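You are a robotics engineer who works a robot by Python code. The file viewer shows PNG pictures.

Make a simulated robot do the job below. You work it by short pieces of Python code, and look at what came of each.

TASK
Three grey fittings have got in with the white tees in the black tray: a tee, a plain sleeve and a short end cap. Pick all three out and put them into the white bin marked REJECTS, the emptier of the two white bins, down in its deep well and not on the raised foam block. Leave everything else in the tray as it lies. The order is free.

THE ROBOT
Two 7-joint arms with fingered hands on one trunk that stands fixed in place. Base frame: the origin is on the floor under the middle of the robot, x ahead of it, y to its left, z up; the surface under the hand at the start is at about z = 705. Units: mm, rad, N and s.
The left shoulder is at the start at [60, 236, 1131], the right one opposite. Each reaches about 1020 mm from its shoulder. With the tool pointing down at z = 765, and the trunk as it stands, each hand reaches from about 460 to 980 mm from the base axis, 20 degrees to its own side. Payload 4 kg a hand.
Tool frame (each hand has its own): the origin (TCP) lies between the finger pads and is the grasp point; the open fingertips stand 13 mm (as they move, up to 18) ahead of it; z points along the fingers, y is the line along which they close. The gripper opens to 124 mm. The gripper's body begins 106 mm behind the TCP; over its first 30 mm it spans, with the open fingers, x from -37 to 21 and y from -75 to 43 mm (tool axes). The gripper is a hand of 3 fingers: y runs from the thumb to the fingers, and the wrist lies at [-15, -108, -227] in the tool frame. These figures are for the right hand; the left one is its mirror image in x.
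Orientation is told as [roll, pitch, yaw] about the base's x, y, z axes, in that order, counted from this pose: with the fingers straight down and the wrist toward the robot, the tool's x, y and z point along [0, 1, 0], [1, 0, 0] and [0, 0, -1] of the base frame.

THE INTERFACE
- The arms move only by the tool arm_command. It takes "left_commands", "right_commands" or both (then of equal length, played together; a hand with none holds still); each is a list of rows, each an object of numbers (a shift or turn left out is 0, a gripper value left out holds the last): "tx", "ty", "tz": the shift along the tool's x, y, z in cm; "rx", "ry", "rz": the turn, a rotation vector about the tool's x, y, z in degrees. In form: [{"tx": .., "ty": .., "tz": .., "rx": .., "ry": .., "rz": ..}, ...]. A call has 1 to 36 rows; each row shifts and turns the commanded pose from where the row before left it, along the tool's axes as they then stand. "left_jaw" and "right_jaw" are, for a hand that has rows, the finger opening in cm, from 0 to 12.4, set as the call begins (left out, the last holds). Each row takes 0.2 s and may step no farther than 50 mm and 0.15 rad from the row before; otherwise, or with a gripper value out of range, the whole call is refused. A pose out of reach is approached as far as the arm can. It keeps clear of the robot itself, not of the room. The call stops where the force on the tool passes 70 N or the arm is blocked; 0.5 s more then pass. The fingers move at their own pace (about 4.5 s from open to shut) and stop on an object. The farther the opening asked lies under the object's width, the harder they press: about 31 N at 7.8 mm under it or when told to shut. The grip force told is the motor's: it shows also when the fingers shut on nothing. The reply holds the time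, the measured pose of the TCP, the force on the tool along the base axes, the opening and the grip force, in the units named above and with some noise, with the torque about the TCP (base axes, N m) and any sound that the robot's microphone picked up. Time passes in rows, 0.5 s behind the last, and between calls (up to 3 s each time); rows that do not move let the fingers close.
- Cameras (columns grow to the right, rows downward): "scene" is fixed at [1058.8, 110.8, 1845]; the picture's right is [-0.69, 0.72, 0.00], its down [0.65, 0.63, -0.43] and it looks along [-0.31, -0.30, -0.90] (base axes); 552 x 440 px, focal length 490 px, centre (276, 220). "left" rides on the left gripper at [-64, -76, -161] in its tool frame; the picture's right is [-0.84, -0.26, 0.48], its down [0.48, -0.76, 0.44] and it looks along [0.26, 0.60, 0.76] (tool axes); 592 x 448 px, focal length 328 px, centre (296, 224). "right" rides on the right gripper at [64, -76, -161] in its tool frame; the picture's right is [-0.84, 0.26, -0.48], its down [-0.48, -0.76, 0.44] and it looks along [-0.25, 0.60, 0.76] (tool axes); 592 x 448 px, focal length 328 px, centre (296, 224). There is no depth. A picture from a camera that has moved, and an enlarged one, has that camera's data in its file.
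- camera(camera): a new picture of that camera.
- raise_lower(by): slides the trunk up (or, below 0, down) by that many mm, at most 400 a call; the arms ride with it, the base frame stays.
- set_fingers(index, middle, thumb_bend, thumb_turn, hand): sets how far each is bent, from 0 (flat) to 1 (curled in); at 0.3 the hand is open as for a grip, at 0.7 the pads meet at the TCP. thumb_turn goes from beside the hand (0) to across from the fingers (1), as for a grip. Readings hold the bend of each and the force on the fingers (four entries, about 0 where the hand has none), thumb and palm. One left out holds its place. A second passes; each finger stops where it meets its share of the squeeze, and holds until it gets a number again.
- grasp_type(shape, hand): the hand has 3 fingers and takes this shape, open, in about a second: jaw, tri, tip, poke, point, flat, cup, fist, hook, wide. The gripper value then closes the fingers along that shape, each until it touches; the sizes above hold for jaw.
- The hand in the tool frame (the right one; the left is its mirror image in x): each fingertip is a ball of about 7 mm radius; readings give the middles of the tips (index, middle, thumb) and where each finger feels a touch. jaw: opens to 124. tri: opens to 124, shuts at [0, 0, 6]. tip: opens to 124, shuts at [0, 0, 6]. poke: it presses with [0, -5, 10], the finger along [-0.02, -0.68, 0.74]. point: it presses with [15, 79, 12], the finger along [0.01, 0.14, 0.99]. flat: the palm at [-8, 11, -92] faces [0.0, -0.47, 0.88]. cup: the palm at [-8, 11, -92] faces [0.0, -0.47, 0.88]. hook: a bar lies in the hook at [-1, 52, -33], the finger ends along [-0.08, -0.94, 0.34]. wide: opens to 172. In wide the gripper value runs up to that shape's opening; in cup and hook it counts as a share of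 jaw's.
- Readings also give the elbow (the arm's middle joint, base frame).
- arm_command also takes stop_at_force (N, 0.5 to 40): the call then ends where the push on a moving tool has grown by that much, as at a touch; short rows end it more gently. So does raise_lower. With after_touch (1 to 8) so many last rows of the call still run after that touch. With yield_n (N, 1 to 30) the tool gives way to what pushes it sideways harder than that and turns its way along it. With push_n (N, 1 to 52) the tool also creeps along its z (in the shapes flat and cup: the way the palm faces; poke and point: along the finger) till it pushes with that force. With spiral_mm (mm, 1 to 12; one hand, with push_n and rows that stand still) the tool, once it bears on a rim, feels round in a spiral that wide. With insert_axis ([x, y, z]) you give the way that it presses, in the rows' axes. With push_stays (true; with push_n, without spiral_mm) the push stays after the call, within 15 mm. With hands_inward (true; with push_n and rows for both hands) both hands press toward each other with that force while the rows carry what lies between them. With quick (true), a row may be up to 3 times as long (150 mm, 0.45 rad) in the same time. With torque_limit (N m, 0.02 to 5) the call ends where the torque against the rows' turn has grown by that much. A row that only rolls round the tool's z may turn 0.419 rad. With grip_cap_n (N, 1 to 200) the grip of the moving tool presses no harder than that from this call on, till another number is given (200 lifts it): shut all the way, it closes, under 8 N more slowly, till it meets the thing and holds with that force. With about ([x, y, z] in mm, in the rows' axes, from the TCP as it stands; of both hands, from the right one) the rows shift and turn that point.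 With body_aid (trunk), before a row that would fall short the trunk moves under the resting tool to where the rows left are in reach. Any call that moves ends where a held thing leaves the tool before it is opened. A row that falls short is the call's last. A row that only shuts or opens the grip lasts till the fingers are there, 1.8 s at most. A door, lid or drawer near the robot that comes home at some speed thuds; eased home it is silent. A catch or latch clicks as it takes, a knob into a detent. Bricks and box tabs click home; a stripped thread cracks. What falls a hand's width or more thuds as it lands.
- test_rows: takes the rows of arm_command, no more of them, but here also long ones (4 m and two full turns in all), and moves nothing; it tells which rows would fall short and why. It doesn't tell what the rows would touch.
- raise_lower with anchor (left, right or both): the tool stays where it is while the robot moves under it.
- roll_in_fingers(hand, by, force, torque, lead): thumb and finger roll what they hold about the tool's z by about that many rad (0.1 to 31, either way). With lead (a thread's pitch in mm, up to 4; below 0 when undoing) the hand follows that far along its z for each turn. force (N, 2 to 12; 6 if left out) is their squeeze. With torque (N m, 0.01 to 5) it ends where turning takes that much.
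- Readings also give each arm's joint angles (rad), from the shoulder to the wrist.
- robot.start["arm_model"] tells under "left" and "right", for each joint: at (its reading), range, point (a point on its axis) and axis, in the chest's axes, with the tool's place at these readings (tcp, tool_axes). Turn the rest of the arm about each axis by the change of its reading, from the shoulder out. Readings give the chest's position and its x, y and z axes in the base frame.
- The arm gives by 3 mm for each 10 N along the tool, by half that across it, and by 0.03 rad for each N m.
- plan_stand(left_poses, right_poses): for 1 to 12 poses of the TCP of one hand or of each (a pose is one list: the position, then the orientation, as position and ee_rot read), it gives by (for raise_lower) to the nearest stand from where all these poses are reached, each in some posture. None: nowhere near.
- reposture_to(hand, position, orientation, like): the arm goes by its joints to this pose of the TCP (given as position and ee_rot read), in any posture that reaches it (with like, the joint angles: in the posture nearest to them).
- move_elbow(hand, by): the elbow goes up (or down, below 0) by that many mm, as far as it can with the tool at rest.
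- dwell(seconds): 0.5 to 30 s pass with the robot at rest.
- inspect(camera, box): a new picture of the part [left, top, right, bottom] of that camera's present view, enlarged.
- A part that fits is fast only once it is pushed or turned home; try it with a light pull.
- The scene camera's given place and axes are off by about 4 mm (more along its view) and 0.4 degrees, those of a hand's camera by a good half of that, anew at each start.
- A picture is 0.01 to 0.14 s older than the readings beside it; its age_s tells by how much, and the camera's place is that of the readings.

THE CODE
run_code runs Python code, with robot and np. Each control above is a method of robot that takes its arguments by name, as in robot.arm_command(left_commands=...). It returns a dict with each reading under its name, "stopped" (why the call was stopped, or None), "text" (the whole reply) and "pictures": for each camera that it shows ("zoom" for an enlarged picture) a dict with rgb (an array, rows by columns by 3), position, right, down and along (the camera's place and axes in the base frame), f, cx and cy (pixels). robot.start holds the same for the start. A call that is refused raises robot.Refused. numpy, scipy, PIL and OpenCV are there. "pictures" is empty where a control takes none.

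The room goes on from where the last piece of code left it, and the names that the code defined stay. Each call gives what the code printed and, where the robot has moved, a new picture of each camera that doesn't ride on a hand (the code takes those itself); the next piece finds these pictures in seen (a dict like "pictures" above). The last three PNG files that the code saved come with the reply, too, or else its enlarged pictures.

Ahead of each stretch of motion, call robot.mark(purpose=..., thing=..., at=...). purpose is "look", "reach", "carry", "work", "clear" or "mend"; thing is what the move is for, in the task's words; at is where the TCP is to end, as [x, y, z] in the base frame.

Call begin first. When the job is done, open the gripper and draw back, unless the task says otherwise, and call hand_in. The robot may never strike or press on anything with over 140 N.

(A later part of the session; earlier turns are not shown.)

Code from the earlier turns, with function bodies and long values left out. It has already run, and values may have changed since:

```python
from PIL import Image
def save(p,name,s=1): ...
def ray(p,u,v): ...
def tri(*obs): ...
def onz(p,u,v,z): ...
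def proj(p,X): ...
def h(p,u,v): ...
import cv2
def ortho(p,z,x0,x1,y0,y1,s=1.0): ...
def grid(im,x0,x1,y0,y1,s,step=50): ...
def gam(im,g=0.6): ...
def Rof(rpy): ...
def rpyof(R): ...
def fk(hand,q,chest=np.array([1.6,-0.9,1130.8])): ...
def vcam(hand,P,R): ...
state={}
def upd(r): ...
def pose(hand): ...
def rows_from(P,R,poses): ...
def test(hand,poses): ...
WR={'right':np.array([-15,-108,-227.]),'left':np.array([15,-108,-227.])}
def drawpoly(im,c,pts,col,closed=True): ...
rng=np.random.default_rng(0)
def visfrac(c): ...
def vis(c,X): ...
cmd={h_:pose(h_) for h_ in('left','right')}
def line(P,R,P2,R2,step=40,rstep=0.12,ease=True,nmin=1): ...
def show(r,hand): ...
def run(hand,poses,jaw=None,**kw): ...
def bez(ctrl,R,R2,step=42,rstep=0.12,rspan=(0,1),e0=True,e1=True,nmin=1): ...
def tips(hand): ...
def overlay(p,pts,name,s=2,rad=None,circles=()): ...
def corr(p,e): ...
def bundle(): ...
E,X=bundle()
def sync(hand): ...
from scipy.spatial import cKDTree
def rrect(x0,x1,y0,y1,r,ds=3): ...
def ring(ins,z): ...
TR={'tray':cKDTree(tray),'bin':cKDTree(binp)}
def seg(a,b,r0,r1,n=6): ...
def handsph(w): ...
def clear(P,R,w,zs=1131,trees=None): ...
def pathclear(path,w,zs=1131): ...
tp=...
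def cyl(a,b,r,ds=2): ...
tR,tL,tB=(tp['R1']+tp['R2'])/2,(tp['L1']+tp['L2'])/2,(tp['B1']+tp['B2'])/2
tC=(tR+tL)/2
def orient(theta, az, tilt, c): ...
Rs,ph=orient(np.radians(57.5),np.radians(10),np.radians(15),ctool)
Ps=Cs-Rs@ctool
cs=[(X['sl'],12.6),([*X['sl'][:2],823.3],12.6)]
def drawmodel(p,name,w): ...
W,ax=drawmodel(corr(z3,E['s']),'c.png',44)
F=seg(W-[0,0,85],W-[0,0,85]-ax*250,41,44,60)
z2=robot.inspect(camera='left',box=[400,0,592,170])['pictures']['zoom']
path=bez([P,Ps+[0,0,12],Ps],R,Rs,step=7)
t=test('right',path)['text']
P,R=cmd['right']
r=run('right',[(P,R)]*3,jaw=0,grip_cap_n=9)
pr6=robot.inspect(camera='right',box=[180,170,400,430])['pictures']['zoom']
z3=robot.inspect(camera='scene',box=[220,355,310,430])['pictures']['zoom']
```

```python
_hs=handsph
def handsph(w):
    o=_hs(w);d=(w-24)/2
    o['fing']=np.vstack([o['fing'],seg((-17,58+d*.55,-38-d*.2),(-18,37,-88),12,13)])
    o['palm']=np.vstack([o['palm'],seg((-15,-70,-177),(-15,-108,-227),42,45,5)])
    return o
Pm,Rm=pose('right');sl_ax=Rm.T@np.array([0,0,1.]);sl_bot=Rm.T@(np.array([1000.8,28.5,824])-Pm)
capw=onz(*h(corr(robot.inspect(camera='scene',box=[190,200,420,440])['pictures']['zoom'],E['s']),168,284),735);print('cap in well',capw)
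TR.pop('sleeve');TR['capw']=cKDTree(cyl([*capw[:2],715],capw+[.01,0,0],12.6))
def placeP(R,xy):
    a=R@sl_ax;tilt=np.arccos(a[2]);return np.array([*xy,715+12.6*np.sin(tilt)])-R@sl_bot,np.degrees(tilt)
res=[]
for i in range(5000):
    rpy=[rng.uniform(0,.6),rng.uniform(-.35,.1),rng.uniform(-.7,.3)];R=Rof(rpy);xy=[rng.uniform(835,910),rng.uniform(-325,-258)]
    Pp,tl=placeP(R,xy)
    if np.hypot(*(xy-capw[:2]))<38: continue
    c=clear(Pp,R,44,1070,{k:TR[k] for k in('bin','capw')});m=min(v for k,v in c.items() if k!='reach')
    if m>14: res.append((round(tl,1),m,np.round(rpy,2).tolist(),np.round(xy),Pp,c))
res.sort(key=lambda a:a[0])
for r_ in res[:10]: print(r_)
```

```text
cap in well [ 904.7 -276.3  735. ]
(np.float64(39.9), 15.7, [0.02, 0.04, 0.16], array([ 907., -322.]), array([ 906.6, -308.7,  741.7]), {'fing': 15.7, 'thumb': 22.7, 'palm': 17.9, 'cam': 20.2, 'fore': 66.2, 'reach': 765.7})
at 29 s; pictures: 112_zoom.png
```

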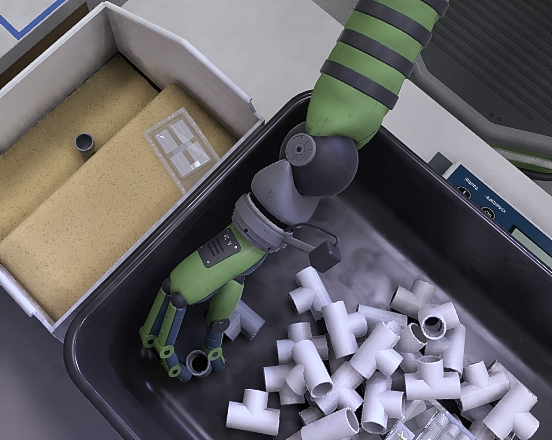

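```python
res=[]
for i in range(7000):
    rpy=[rng.uniform(-0.1,.55),rng.uniform(-.45,-.1),rng.uniform(-.5,.3)];R=Rof(rpy);xy=[rng.uniform(950,1030),rng.uniform(-300,-254)]
    Pp,tl=placeP(R,xy)
    if np.linalg.norm(Pp+R@WR['right']-[60.4,-234.5,1070])>765: continue
    c=clear(Pp,R,44,1070,{k:TR[k] for k in('bin','capw')});m=min(v for k,v in c.items() if k!='reach')
    if m>11: res.append((round(tl,1),m,np.round(rpy,2).tolist(),np.round(xy),Pp,c))
res.sort(key=lambda a:a[0])
for r_ in res[:12]: print(r_)
```

```text
(np.float64(16.0), 11.7, [0.4, -0.14, -0.33], array([ 967., -270.]), array([ 966.2, -264.4,  740.7]), {'fing': 20.6, 'thumb': 11.7, 'palm': 13.6, 'cam': 60.7, 'fore': 15.1, 'reach': 763.0})
(np.float64(21.5), 12.2, [0.31, -0.12, -0.31], array([ 961., -272.]), array([ 961.9, -264. ,  741.3]), {'fing': 24.1, 'thumb': 12.2, 'palm': 16.8, 'cam': 64.6, 'fore': 16.0, 'reach': 764.3})
(np.float64(22.8), 11.2, [0.25, -0.27, 0.0], array([ 971., -270.]), array([ 966.1, -260.8,  740.5]), {'fing': 11.2, 'thumb': 17.9, 'palm': 14.2, 'cam': 35.1, 'fore': 16.7, 'reach': 764.6})
(np.float64(25.1), 14.6, [0.21, -0.24, -0.11], array([ 969., -288.]), array([ 965.8, -278.1,  740.8]), {'fing': 28.0, 'thumb': 14.6, 'palm': 15.6, 'cam': 45.1, 'fore': 18.2, 'reach': 761.4})
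(np.float64(25.5), 17.0, [0.2, -0.24, -0.08], array([ 971., -282.]), array([ 968.1, -271.7,  740.8]), {'fing': 25.0, 'thumb': 17.6, 'palm': 17.0, 'cam': 46.6, 'fore': 17.4, 'reach': 765.0})
(np.float64(27.7), 12.4, [0.16, -0.31, -0.04], array([ 981., -294.]), array([ 976.5, -282.9,  740.5]), {'fing': 29.2, 'thumb': 26.3, 'palm': 12.4, 'cam': 42.7, 'fore': 13.7, 'reach': 764.7})
(np.float64(30.6), 12.7, [0.12, -0.17, -0.09], array([ 962., -275.]), array([ 960.7, -263.3,  741.2]), {'fing': 17.0, 'thumb': 12.7, 'palm': 15.9, 'cam': 51.1, 'fore': 13.9, 'reach': 765.0})
(np.float64(31.0), 12.4, [0.1, -0.34, 0.09], array([ 982., -292.]), array([ 975.6, -280.7,  740.3]), {'fing': 28.0, 'thumb': 26.1, 'palm': 12.4, 'cam': 32.0, 'fore': 14.5, 'reach': 764.4})
(np.float64(31.8), 11.6, [0.08, -0.31, 0.15], array([ 968., -293.]), array([ 960.7, -281.4,  740.4]), {'fing': 26.0, 'thumb': 11.6, 'palm': 14.3, 'cam': 19.5, 'fore': 23.1, 'reach': 758.1})
(np.float64(34.2), 11.2, [0.04, -0.28, 0.15], array([ 970., -279.]), array([ 964.1, -267. ,  740.5]), {'fing': 11.2, 'thumb': 13.9, 'palm': 11.4, 'cam': 26.6, 'fore': 14.0, 'reach': 760.0})
(np.float64(34.3), 13.3, [0.04, -0.28, 0.06], array([ 976., -293.]), array([ 971.3, -279.7,  740.5]), {'fing': 27.6, 'thumb': 20.6, 'palm': 13.3, 'cam': 38.9, 'fore': 13.7, 'reach': 764.0})
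(np.float64(35.6), 15.7, [0.01, -0.29, 0.15], array([ 973., -292.]), array([ 966.5, -279.3,  740.4]), {'fing': 23.0, 'thumb': 16.5, 'palm': 15.7, 'cam': 28.2, 'fore': 18.2, 'reach': 761.9})
at 29 s; pictures: none, as the robot has not moved
```

```python
Rp=Rof([0.24,-0.24,-0.09]);Pp,tl=placeP(Rp,[972,-277]);print(Pp,tl,clear(Pp,Rp,44,1070))
P,R=cmd['right']
path=bez([P,P+[0,3,120],[985,35,1040],[950,-60,1090],[950,-310,1080],Pp+[-5,-22,170],Pp+[0,-1,8]],R,Rp,rspan=(0.2,0.8))
for p,R_ in path: print(p,clear(p,R_,24,1070))
t=test('right',path+[(Pp-[0,0,5],Rp)])['text'];print(t)
```

```text
[ 968.7 -267.5  740.7] 23.33297305942645 {'fing': 20.8, 'thumb': 19.5, 'palm': 15.7, 'cam': 45.8, 'fore': 16.4, 'reach': 765.1}
[996.1  30.9 862.1] {'fing': 14.2, 'thumb': 20.2, 'palm': 16.6, 'cam': 61.5, 'fore': 18.9, 'reach': 765.3}
[995.7  31.1 882.3] {'fing': 18.4, 'thumb': 30.1, 'palm': 22.0, 'cam': 70.9, 'fore': 36.9, 'reach': 763.4}
[994.6  30.6 906.8] {'fing': 24.8, 'thumb': 48.5, 'palm': 35.2, 'cam': 85.9, 'fore': 58.8, 'reach': 761.0}
[992.5  27.7 935. ] {'fing': 32.6, 'thumb': 71.9, 'palm': 55.4, 'cam': 105.7, 'fore': 84.0, 'reach': 757.6}
[988.8  19.5 965.5] {'fing': 50.2, 'thumb': 79.8, 'palm': 79.4, 'cam': 127.7, 'fore': 111.3, 'reach': 752.4}
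[983.4   2.2 994.9] {'fing': 64.4, 'thumb': 82.9, 'palm': 105.5, 'cam': 150.6, 'fore': 140.3, 'reach': 746.1}
[ 977.   -25.4 1018.4] {'fing': 68.2, 'thumb': 75.9, 'palm': 129.8, 'cam': 171.6, 'fore': 167.4, 'reach': 739.1}
[ 971.   -60.7 1033.1] {'fing': 76.4, 'thumb': 70.8, 'palm': 151.1, 'cam': 189.3, 'fore': 190.4, 'reach': 732.3}
[ 966.  -100.  1038.5] {'fing': 90.6, 'thumb': 74.2, 'palm': 169.9, 'cam': 204.9, 'fore': 209.6, 'reach': 727.2}
[ 962.2 -140.5 1035. ] {'fing': 105.9, 'thumb': 87.2, 'palm': 186.2, 'cam': 218.6, 'fore': 217.6, 'reach': 724.6}
[ 959.9 -179.5 1022.4] {'fing': 121.8, 'thumb': 106.8, 'palm': 182.4, 'cam': 212.3, 'fore': 210.7, 'reach': 724.5}
[ 958.9 -214.1 1001. ] {'fing': 111.4, 'thumb': 127.7, 'palm': 170.9, 'cam': 197.5, 'fore': 199.3, 'reach': 726.7}
[ 959.2 -241.6  972. ] {'fing': 96.3, 'thumb': 128.3, 'palm': 157.9, 'cam': 180.6, 'fore': 183.9, 'reach': 730.8}
[ 960.4 -260.4  938.2] {'fing': 83.3, 'thumb': 109.5, 'palm': 142.1, 'cam': 150.6, 'fore': 165.0, 'reach': 736.3}
[ 962.  -271.1  902.9] {'fing': 72.1, 'thumb': 83.4, 'palm': 124.6, 'cam': 120.4, 'fore': 143.9, 'reach': 742.5}
[ 963.7 -275.8  868.6] {'fing': 63.4, 'thumb': 59.2, 'palm': 104.8, 'cam': 92.9, 'fore': 121.4, 'reach': 747.6}
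[ 965.2 -276.5  836.8] {'fing': 44.2, 'thumb': 38.2, 'palm': 83.9, 'cam': 70.1, 'fore': 97.1, 'reach': 750.5}
[ 966.5 -275.1  808.4] {'fing': 28.5, 'thumb': 30.8, 'palm': 64.3, 'cam': 54.5, 'fore': 74.2, 'reach': 754.0}
[ 967.5 -272.8  783.9] {'fing': 25.2, 'thumb': 28.4, 'palm': 46.9, 'cam': 46.8, 'fore': 53.6, 'reach': 757.5}
[ 968.2 -270.4  763.9] {'fing': 22.9, 'thumb': 26.1, 'palm': 32.4, 'cam': 45.3, 'fore': 36.4, 'reach': 760.9}
[ 968.7 -268.5  748.7] {'fing': 20.9, 'thumb': 24.2, 'palm': 21.4, 'cam': 45.8, 'fore': 23.3, 'reach': 763.7}
every row is in reach
right fingertips at the last pose, as now bent (base frame): [[991.0, -260.0, 738.0], [988.0, -277.0, 733.0], [954.0, -266.0, 723.0]]
at 29 s; pictures: scene
```

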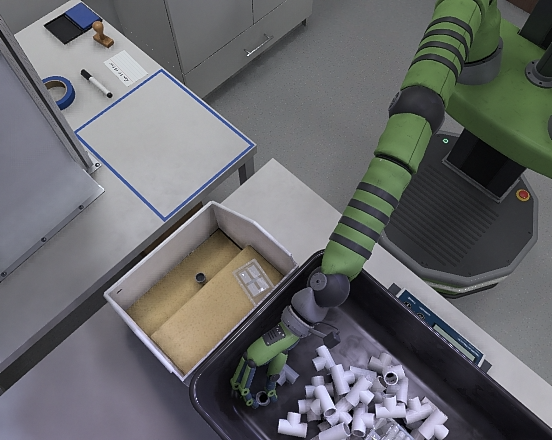

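```python
path=bez([P,P+[0,3,120],[985,35,1040],[950,-60,1090],[950,-310,1080],Pp+[-5,-22,170],Pp+[0,0,1.5]],R,Rp,rspan=(0.2,0.8))
print(pathclear(path,24,1070))
robot.mark(purpose='carry',thing='grey sleeve',at=Pp.tolist())
r=run('right',path)
pr7=robot.camera(camera='right')['pictures']['right'];overlay(pr7,[],'a.png')
z3=robot.inspect(camera='scene',box=[110,190,300,350])['pictures']['zoom'];overlay(z3,[],'b.png')
zs5=robot.inspect(camera='scene',box=[230,310,350,420])['pictures']['zoom'];save(zs5,'zs5.png',2)
```

```text
{'fing': 14.3, 'thumb': 20.2, 'palm': 16.6, 'cam': 45.3, 'fore': 17.6, 'reach': 765.3}
t 34.6 stopped: None
  position [968.1, -267.9, 741.5]
  ee_rot [0.236, -0.243, -0.089]
  force [0.8, 0.3, 1.3]
  gripper_width 23.5
  grasp_force 9.1
  bend [0.61, 0.63, 0.63, 1.0]
  finger forces [7.1, 2.6, 0.0, 0.0, 9.9, 0.0]
  fingertips [[8.0, 21.0, 4.7], [-8.9, 19.3, 4.4], [-0.9, -18.3, 8.8]]
  joint angles [0.291, 1.482, 0.482, 0.529, -0.757, 0.29, 0.131]
  elbow [447.9, -328.5, 1037.8]
  chest [3.9, -1.1, 1070.5]
  + right_touch [[9.1, 16.7, 3.1], [-6.4, 14.1, 4.6], [1.1, -8.4, 1.3]]
  + right joints allow a turn about the tool's z of [0.0, 0.0]
at 35 s; pictures: scene, a.png, b.png, zs5.png
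```

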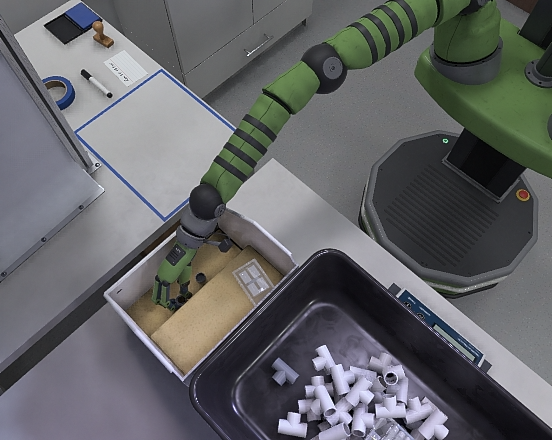

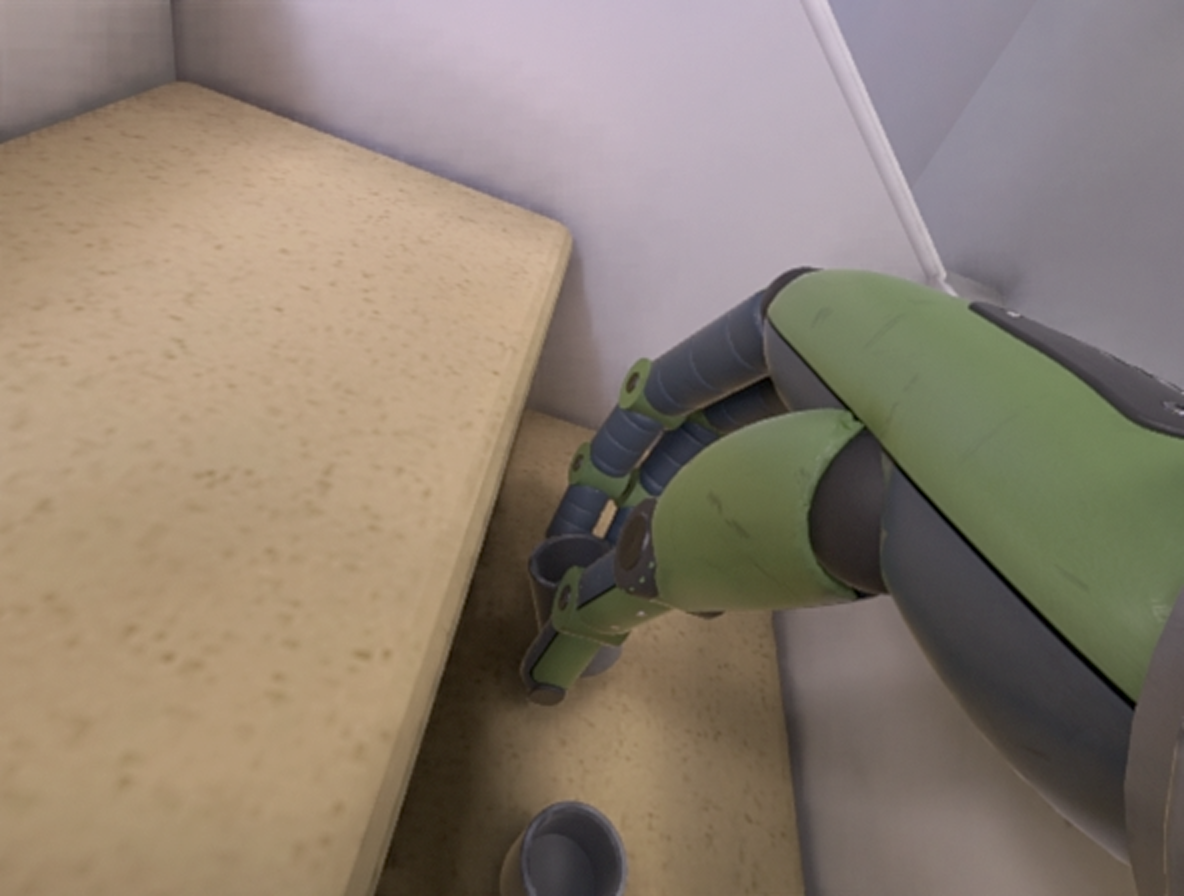

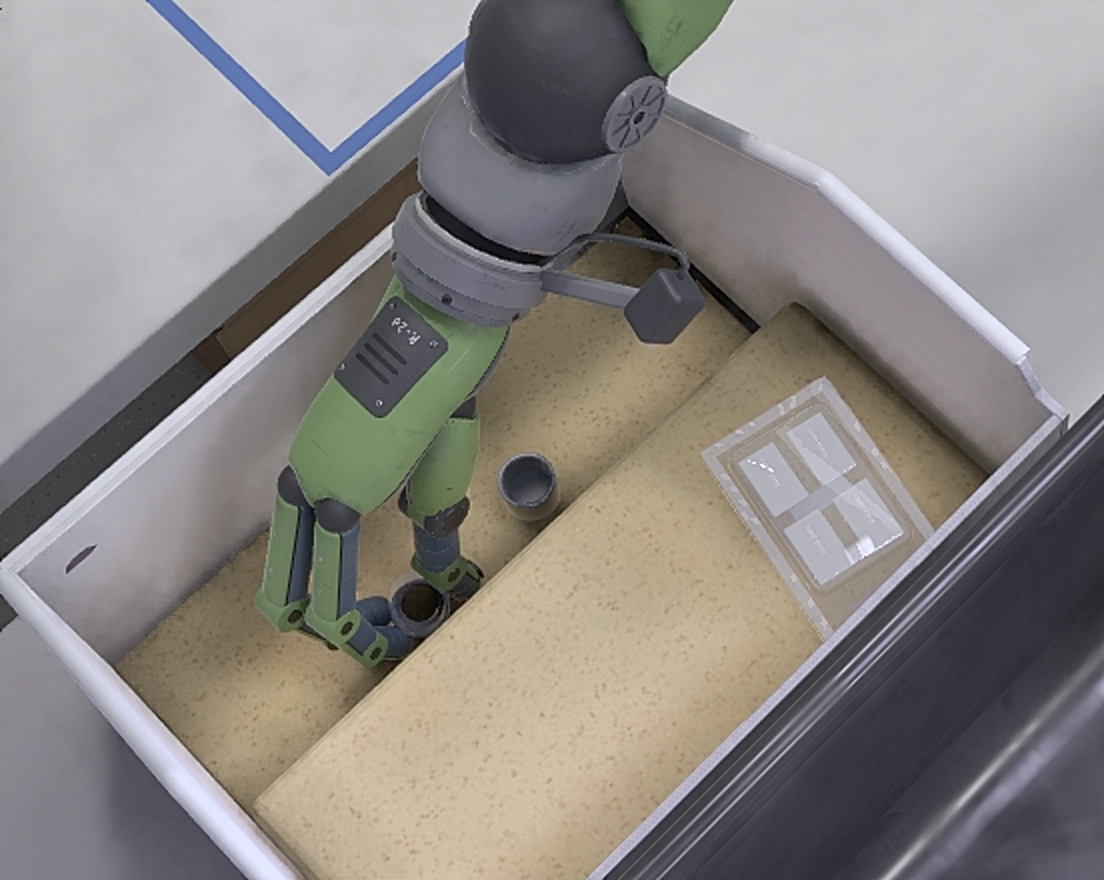

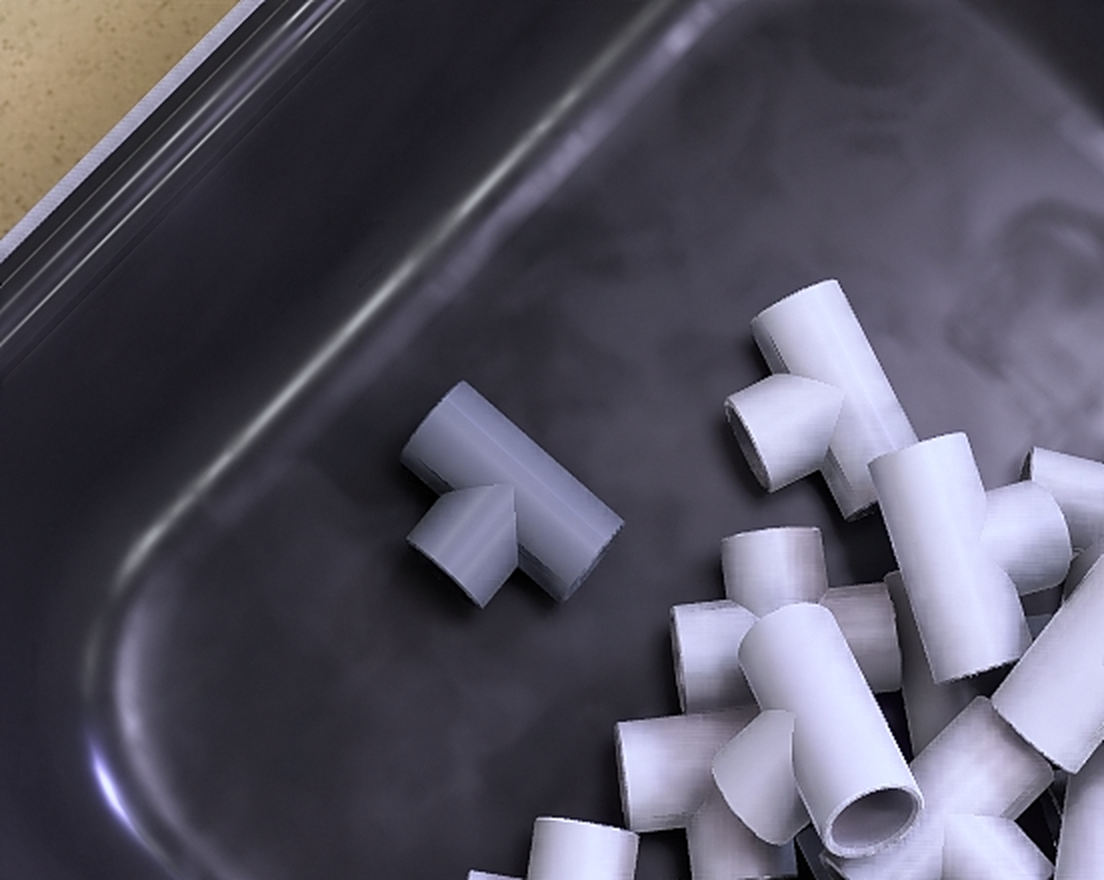

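```python
P,R=cmd['right']
robot.mark(purpose='clear',thing='grey sleeve',at=P.tolist())
r=run('right',[(P,R)],jaw=43)
pr7=robot.camera(camera='right')['pictures']['right'];overlay(pr7,[],'a.png')
Rt=Rof([0.10,-0.065,0.07]);u=(tB-tC)/np.linalg.norm(tB-tC)
Pt=tB-u*43+[0,0.3,0];Pt[2]=841.5
print(Pt,clear(Pt,Rt,100,1070));print(Pt+np.array([[7.5,57,6],[-9,57,5.5],[0,-57,4],[7.3,27,5.3],[-9.1,27,5.3],[0,-26,7.3]])@Rt.T)
path=bez([P,P+[-5,-15,170],[940,-300,1080],[915,-60,1090],Pt+[0,8,200],Pt+[0,0,45]],R,Rt,rspan=(0.2,0.8))
for i,(p,R_) in enumerate(path): print(p,clear(p,R_,min(100,43+6*(i+3)),1070))
t=test('right',path+[(Pt,Rt)])['text'];print(t)
```

```text
t 36.2 stopped: None
  position [968.4, -267.6, 741.0]
  ee_rot [0.236, -0.243, -0.089]
  force [0.0, 0.0, 0.5]
  gripper_width 42.9
  grasp_force 0.0
  bend [0.56, 0.56, 0.56, 1.0]
  finger forces [0.0, 0.0, 0.0, 0.0, 0.1, 0.0]
  fingertips [[8.4, 29.0, 5.5], [-8.4, 28.1, 5.0], [0.0, -29.0, 7.3]]
  joint angles [0.29, 1.484, 0.483, 0.525, -0.757, 0.291, 0.127]
  elbow [447.9, -328.5, 1037.8]
  chest [4.0, -1.2, 1070.4]
  + left_mean force [-0.02, 0.03, -0.03]
  + right_mean force [-0.17, -0.17, 0.37]
  + right joints allow a turn about the tool's z of [0.0, 0.0]
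[916.9  23.1 841.5] {'fing': 7.8, 'thumb': 10.7, 'palm': 35.8, 'cam': 75.1, 'fore': 72.3, 'reach': 766.9}
[[973.4  35.1 840. ]
 [974.6  18.7 838.8]
 [860.4  19.5 833.8]
 [943.5  32.7 838.7]
 [944.7  16.5 837.1]
 [891.4  22.  832.6]]
[ 968.2 -268.8  757.5] {'fing': 22.8, 'thumb': 12.1, 'palm': 27.1, 'cam': 45.2, 'fore': 30.4, 'reach': 761.8}
[ 967.3 -270.5  777.8] {'fing': 24.9, 'thumb': 21.7, 'palm': 41.6, 'cam': 45.4, 'fore': 47.4, 'reach': 758.0}
[ 966.  -272.1  802.6] {'fing': 27.6, 'thumb': 25.7, 'palm': 58.8, 'cam': 50.9, 'fore': 67.9, 'reach': 753.8}
[ 964.1 -273.   831.4] {'fing': 42.1, 'thumb': 27.9, 'palm': 78.0, 'cam': 64.9, 'fore': 91.0, 'reach': 749.4}
[ 961.5 -272.2  863.5] {'fing': 46.0, 'thumb': 36.2, 'palm': 98.3, 'cam': 86.9, 'fore': 115.7, 'reach': 745.1}
[ 958.  -268.2  898.1] {'fing': 52.8, 'thumb': 58.5, 'palm': 122.5, 'cam': 116.5, 'fore': 142.7, 'reach': 744.3}
[ 953.6 -259.   934. ] {'fing': 64.7, 'thumb': 89.2, 'palm': 146.5, 'cam': 149.8, 'fore': 170.9, 'reach': 744.7}
[ 948.3 -242.6  968.9] {'fing': 77.9, 'thumb': 109.1, 'palm': 167.9, 'cam': 183.8, 'fore': 198.1, 'reach': 746.0}
[ 942.4 -217.8  999.8] {'fing': 97.6, 'thumb': 111.2, 'palm': 188.9, 'cam': 214.5, 'fore': 222.5, 'reach': 748.1}
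[ 936.4 -185.2 1023.4] {'fing': 117.6, 'thumb': 115.1, 'palm': 199.8, 'cam': 229.9, 'fore': 242.5, 'reach': 751.0}
[ 930.8 -147.6 1037.6] {'fing': 107.4, 'thumb': 96.5, 'palm': 192.1, 'cam': 237.2, 'fore': 257.1, 'reach': 754.8}
[ 926.1 -108.1 1042.2] {'fing': 94.6, 'thumb': 80.7, 'palm': 182.0, 'cam': 240.4, 'fore': 255.6, 'reach': 759.5}
[ 922.3  -69.7 1037.1] {'fing': 83.3, 'thumb': 69.7, 'palm': 170.1, 'cam': 231.0, 'fore': 244.4, 'reach': 764.8}
[ 919.6  -35.4 1022.9] {'fing': 74.4, 'thumb': 64.8, 'palm': 156.3, 'cam': 218.2, 'fore': 229.1, 'reach': 770.1}
[ 917.9   -8.4 1000.7] {'fing': 70.6, 'thumb': 64.7, 'palm': 139.7, 'cam': 201.2, 'fore': 209.5, 'reach': 774.0}
[917.2   9.3 973.9] {'fing': 70.8, 'thumb': 68.3, 'palm': 120.7, 'cam': 179.7, 'fore': 186.4, 'reach': 772.9}
[916.9  18.7 946.7] {'fing': 73.2, 'thumb': 72.0, 'palm': 101.6, 'cam': 157.5, 'fore': 163.3, 'reach': 771.3}
[916.9  22.6 922.1] {'fing': 67.1, 'thumb': 58.3, 'palm': 84.4, 'cam': 137.2, 'fore': 142.4, 'reach': 769.8}
[916.9  23.5 901.8] {'fing': 47.3, 'thumb': 39.4, 'palm': 70.8, 'cam': 120.2, 'fore': 125.0, 'reach': 768.5}
[916.9  23.1 886.5] {'fing': 33.1, 'thumb': 26.9, 'palm': 61.4, 'cam': 107.5, 'fore': 111.7, 'reach': 767.5}
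every row is in reach
right fingertips at the last pose, as now bent (base frame): [[945.0, 33.0, 841.0], [946.0, 16.0, 839.0], [888.0, 22.0, 834.0]]
at 36 s; pictures: scene, a.png
```

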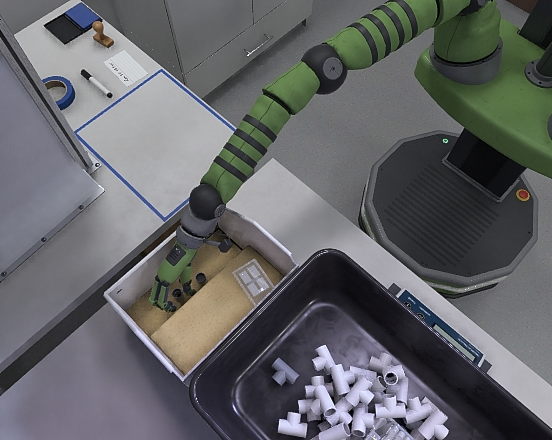

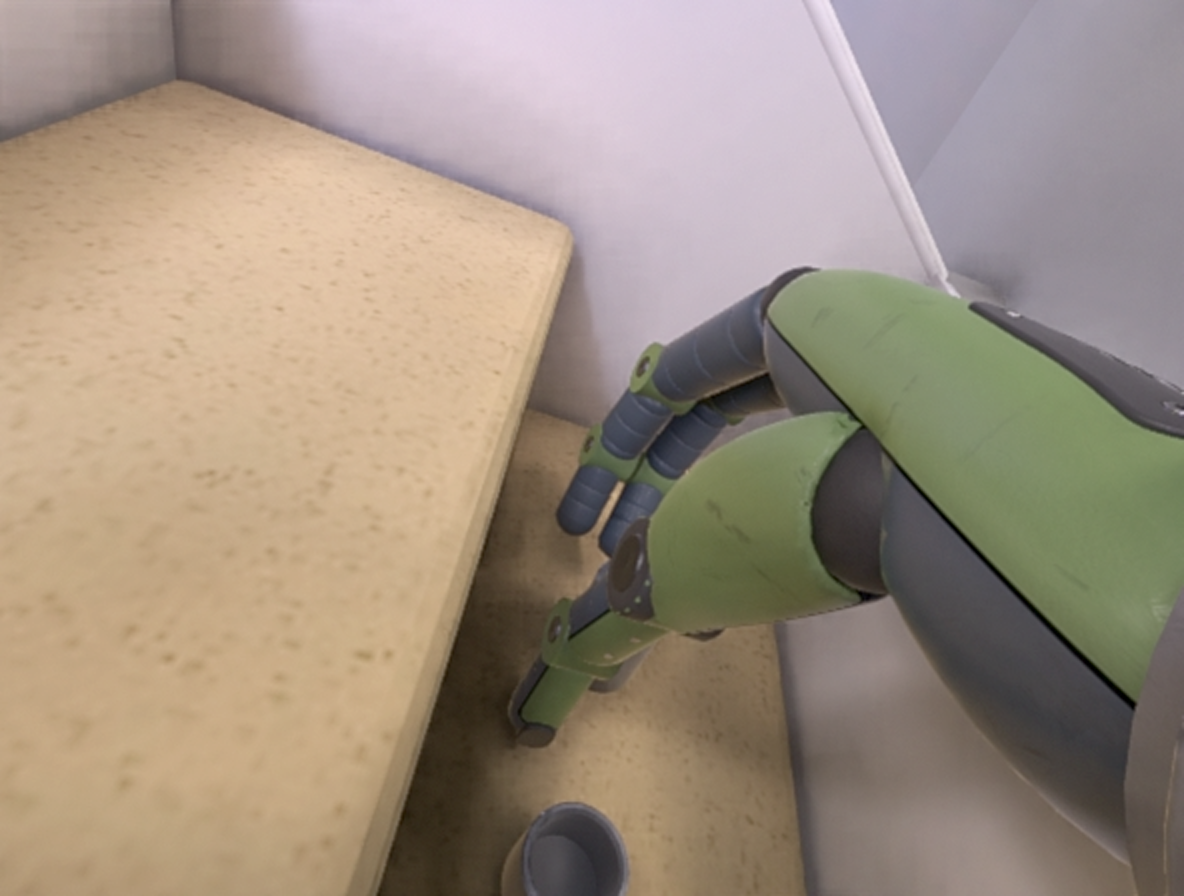

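```python
path=bez([P,P+[-3,-8,170],[925,-300,1080],[885,-60,1090],Pt+[-14,8,200],Pt+[-1,0,45]],R,Rt,rspan=(0.2,0.85))
print(pathclear(path[3:],100,1070));t=test('right',path+[(Pt,Rt)])['text'];print(t)
if t.startswith('every'):
    robot.mark(purpose='reach',thing='grey tee',at=Pt.tolist())
    r=run('right',path,jaw=100)
    pr8=robot.camera(camera='right')['pictures']['right']
    overlay(corr(pr8,E['r']),list(tp.values()),'a.png')
    zw=robot.inspect(camera='scene',box=[130,230,250,330])['pictures']['zoom'];overlay(zw,[],'b.png')
```

```text
{'fing': 32.7, 'thumb': 24.1, 'palm': 61.4, 'cam': 63.9, 'fore': 89.9, 'reach': 766.6}
every row is in reach
right fingertips at the last pose, as now bent (base frame): [[945.0, 33.0, 841.0], [946.0, 17.0, 839.0], [888.0, 22.0, 834.0]]
t 41.6 stopped: None
  position [915.4, 23.9, 886.4]
  ee_rot [0.098, -0.067, 0.07]
  force [-0.2, 0.2, 0.1]
  gripper_width 101.1
  grasp_force 0.1
  bend [0.38, 0.38, 0.37, 0.99]
  finger forces [0.0, 0.1, 0.0, 0.1, 0.0, 0.0]
  fingertips [[8.3, 56.8, 4.8], [-8.2, 56.7, 4.7], [0.4, -58.5, 4.6]]
  joint angles [-0.216, 1.388, 0.269, 0.506, -0.853, 0.709, 0.52]
  elbow [444.4, -160.0, 1131.5]
  chest [2.2, 0.8, 1068.6]
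  + right joints allow a turn about the tool's z of [0.175, -0.349]
at 42 s; pictures: scene, a.png, b.png
```

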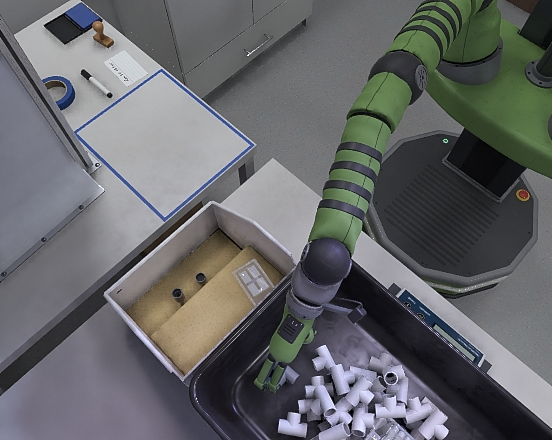

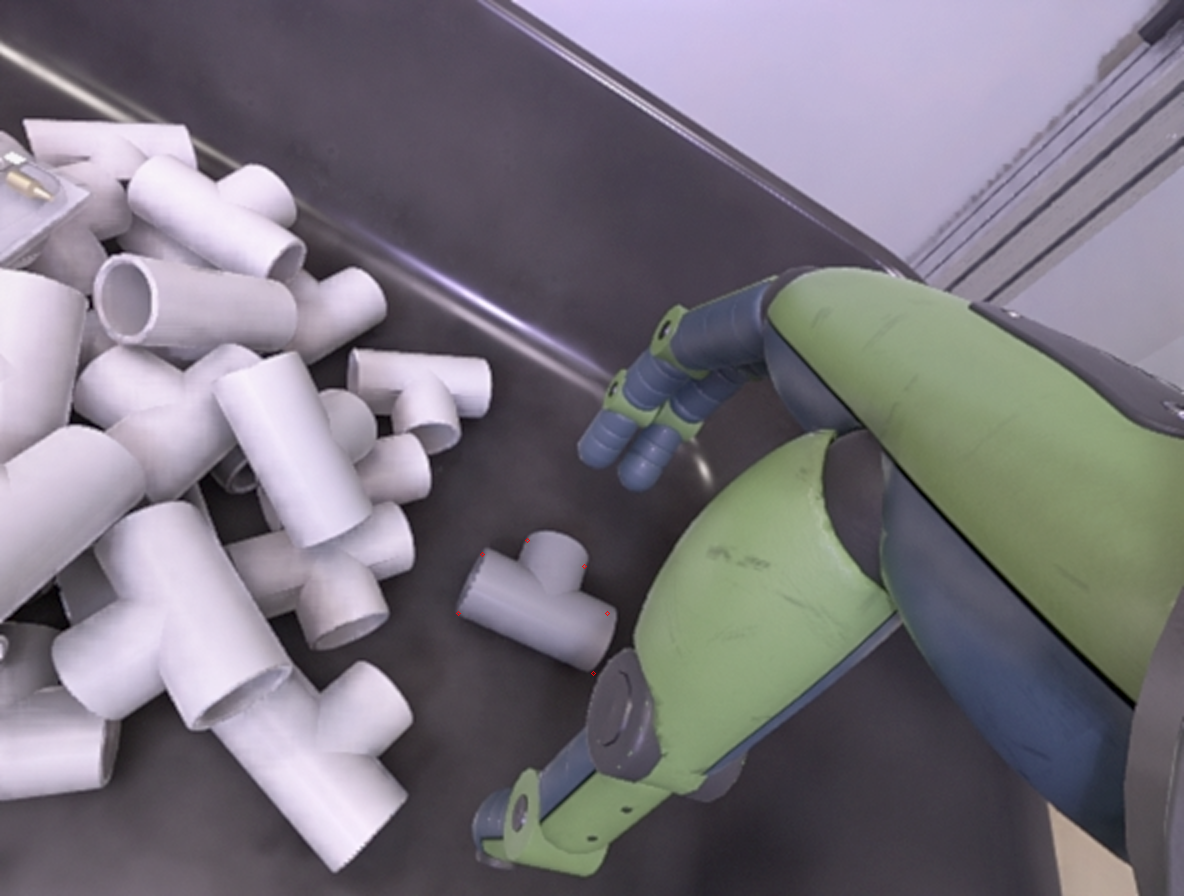

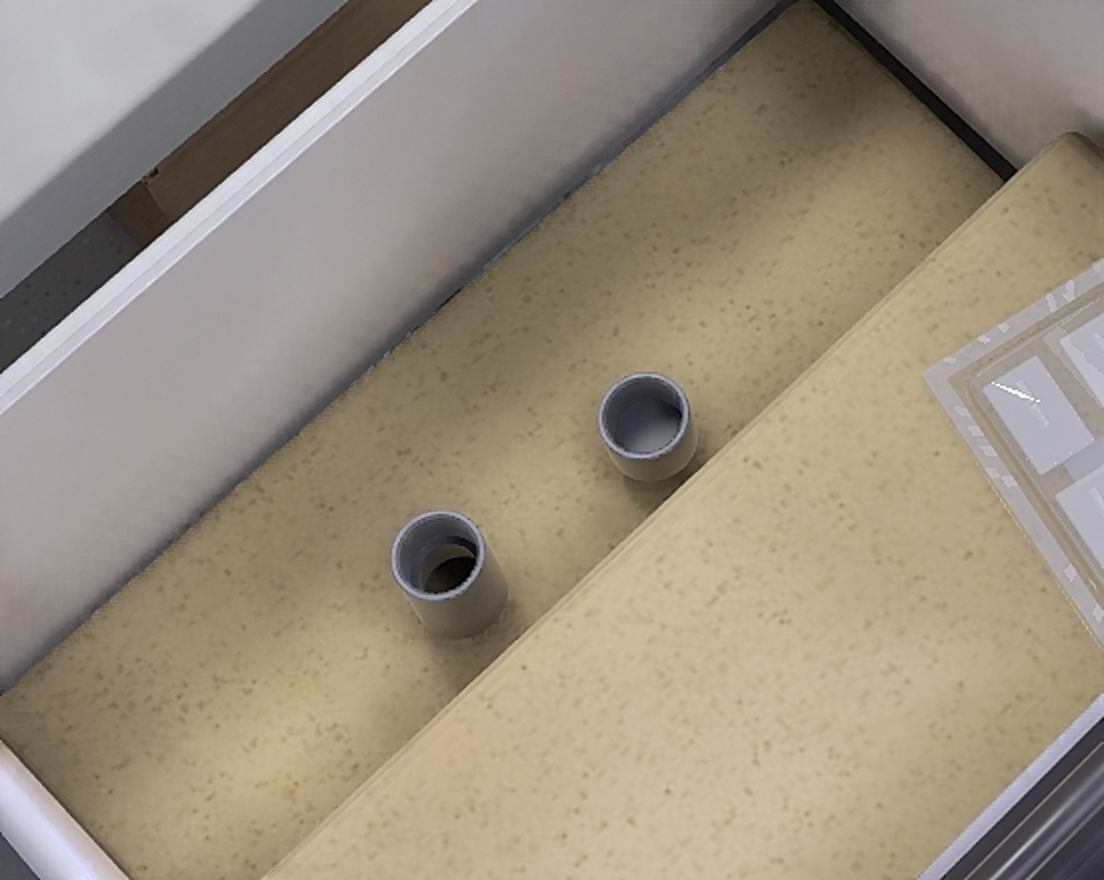

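```python
sync('right');P,R=cmd['right']
path=bez([P,Pt+[0,0,20],Pt],R,Rt,step=12)
r=run('right',path)
print(tips('right'))
pr9=robot.inspect(camera='right',box=[160,180,400,448])['pictures']['zoom'];overlay(corr(pr9,E['r']),list(tp.values()),'a.png')
z2=robot.inspect(camera='left',box=[430,0,540,100])['pictures']['zoom'];overlay(z2,[],'b.png')
```

```text
t 43.0 stopped: None
  position [917.5, 24.0, 841.1]
  ee_rot [0.098, -0.067, 0.072]
  force [0.0, -0.8, 0.5]
  gripper_width 101.1
  grasp_force 0.0
  bend [0.38, 0.38, 0.37, 0.99]
  finger forces [0.1, 0.0, 0.0, 0.0, 0.0, 0.0]
  fingertips [[8.3, 56.8, 4.8], [-8.2, 56.7, 4.7], [0.4, -58.5, 4.6]]
  joint angles [-0.201, 1.447, 0.248, 0.497, -0.857, 0.653, 0.531]
  elbow [452.4, -153.8, 1112.4]
  chest [2.2, 0.8, 1068.6]
  + right joints allow a turn about the tool's z of [0.175, -0.349]
[[973.7  36.8 840.9]
 [974.8  20.4 839.4]
 [859.5  20.7 832.7]]
at 43 s; pictures: scene, a.png, b.png
```

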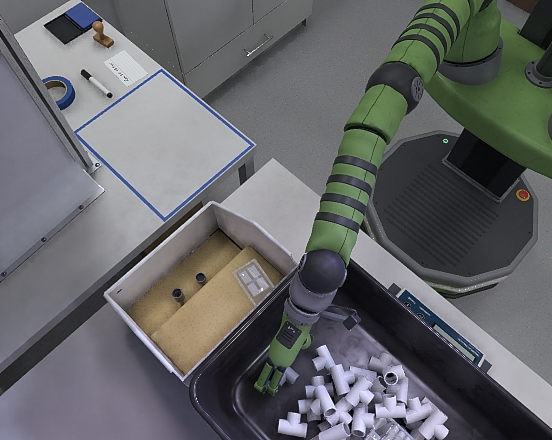

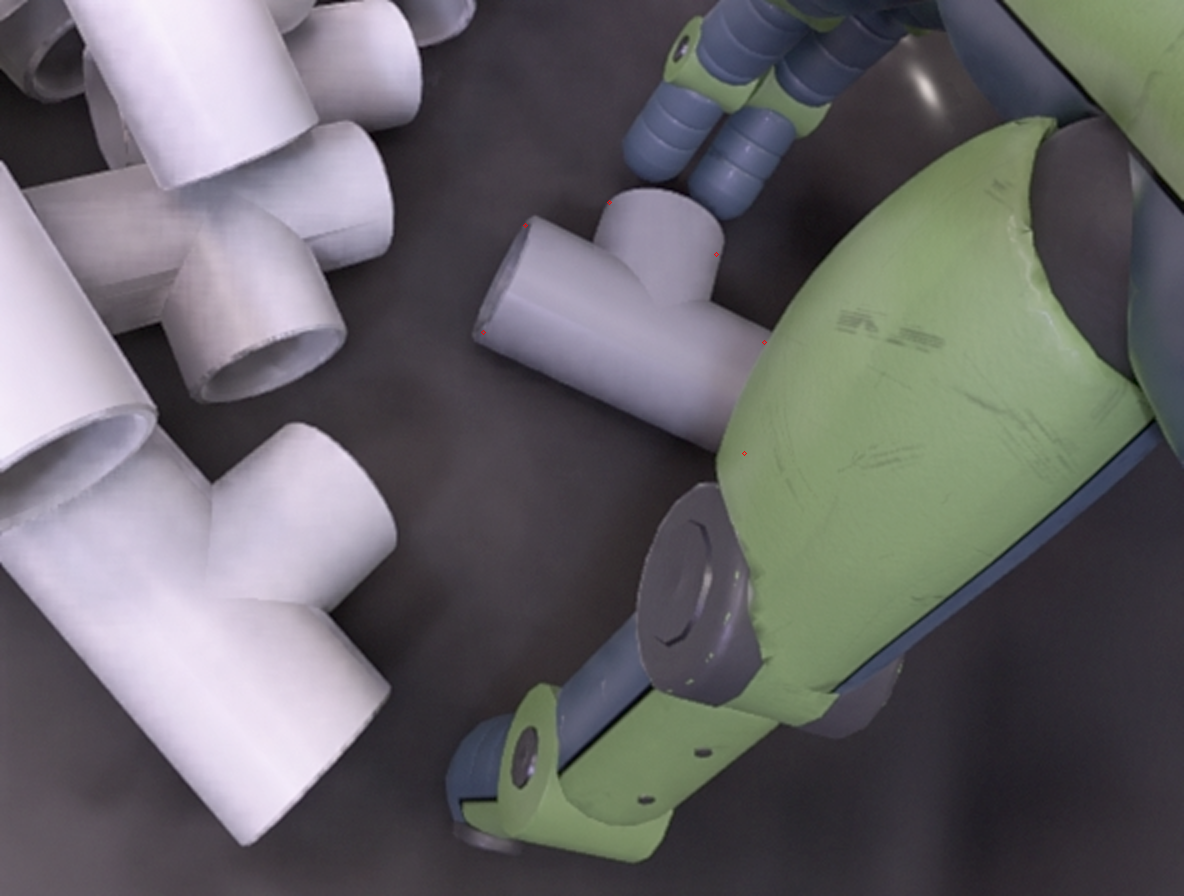

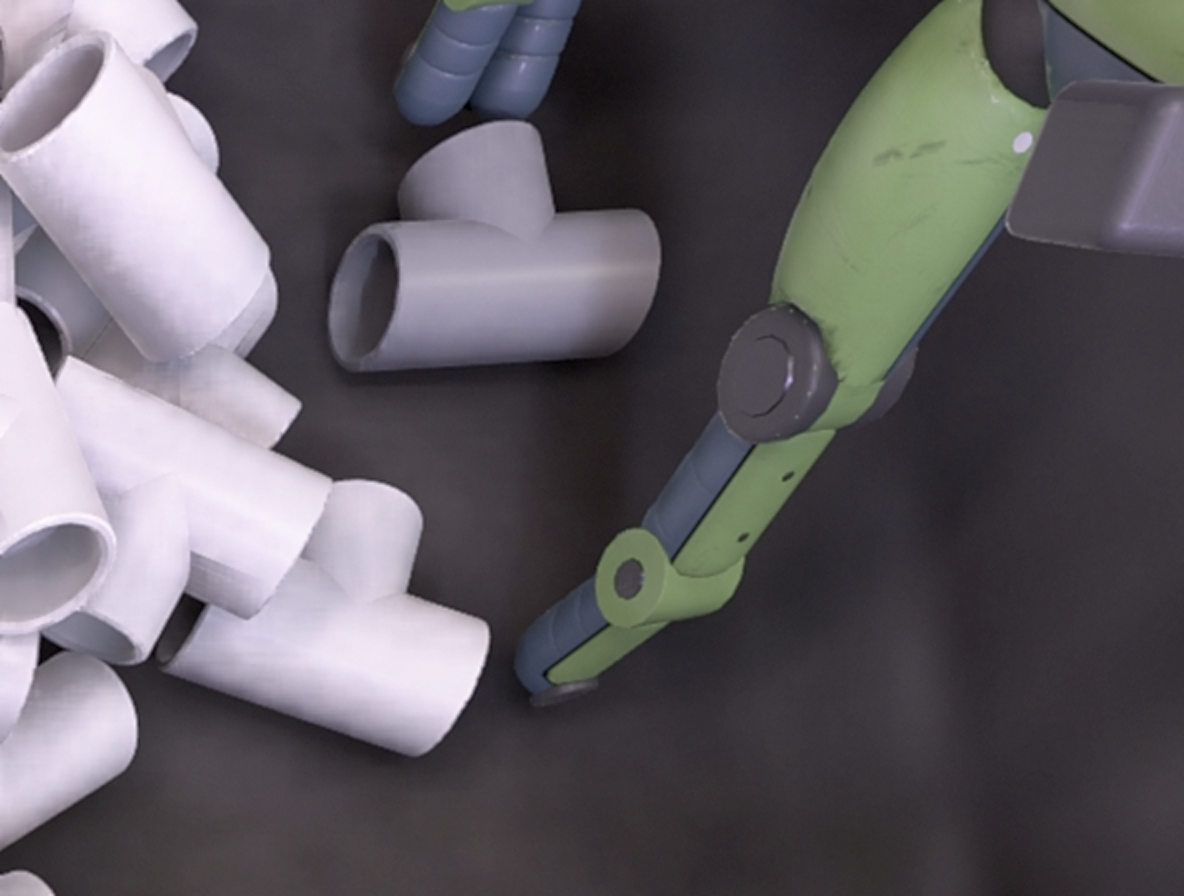

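```python
P,R=cmd['right'];P2=P+[0,-2.0,-0.3]
r=run('right',[(P2,R)]*11,jaw=0,grip_cap_n=11)
print(tips('right'))
pr9=robot.inspect(camera='right',box=[160,180,400,448])['pictures']['zoom'];overlay(pr9,[],'a.png')
z2=robot.inspect(camera='left',box=[430,0,540,100])['pictures']['zoom'];overlay(z2,[],'b.png')
```

```text
t 45.9 stopped: None
  position [916.1, 19.8, 841.0]
  ee_rot [0.098, -0.067, 0.07]
  force [0.2, 0.0, 1.0]
  gripper_width 37.6
  grasp_force 10.6
  bend [0.62, 0.59, 0.57, 1.0]
  finger forces [3.7, 5.3, 0.1, 0.0, 8.6, 0.0]
  fingertips [[7.7, 19.6, 4.6], [-9.1, 24.9, 4.9], [0.2, -27.3, 8.5]]
  joint angles [-0.197, 1.443, 0.246, 0.501, -0.857, 0.651, 0.531]
  elbow [452.4, -158.7, 1111.4]
  chest [2.1, 0.8, 1068.6]
  + left_mean force [0.1, 0.02, -0.21]
  + right_mean force [0.04, -0.14, -0.06]
  + right_touch [[9.6, 19.7, -2.4], [-8.1, 19.9, 5.4], [0.6, -16.9, -0.6]]
  + right joints allow a turn about the tool's z of [0.175, -0.349]
[[935.3  29.3 838.5]
 [941.9  13.  836.9]
 [889.4  19.  830.8]]
at 46 s; pictures: scene, a.png, b.png
```

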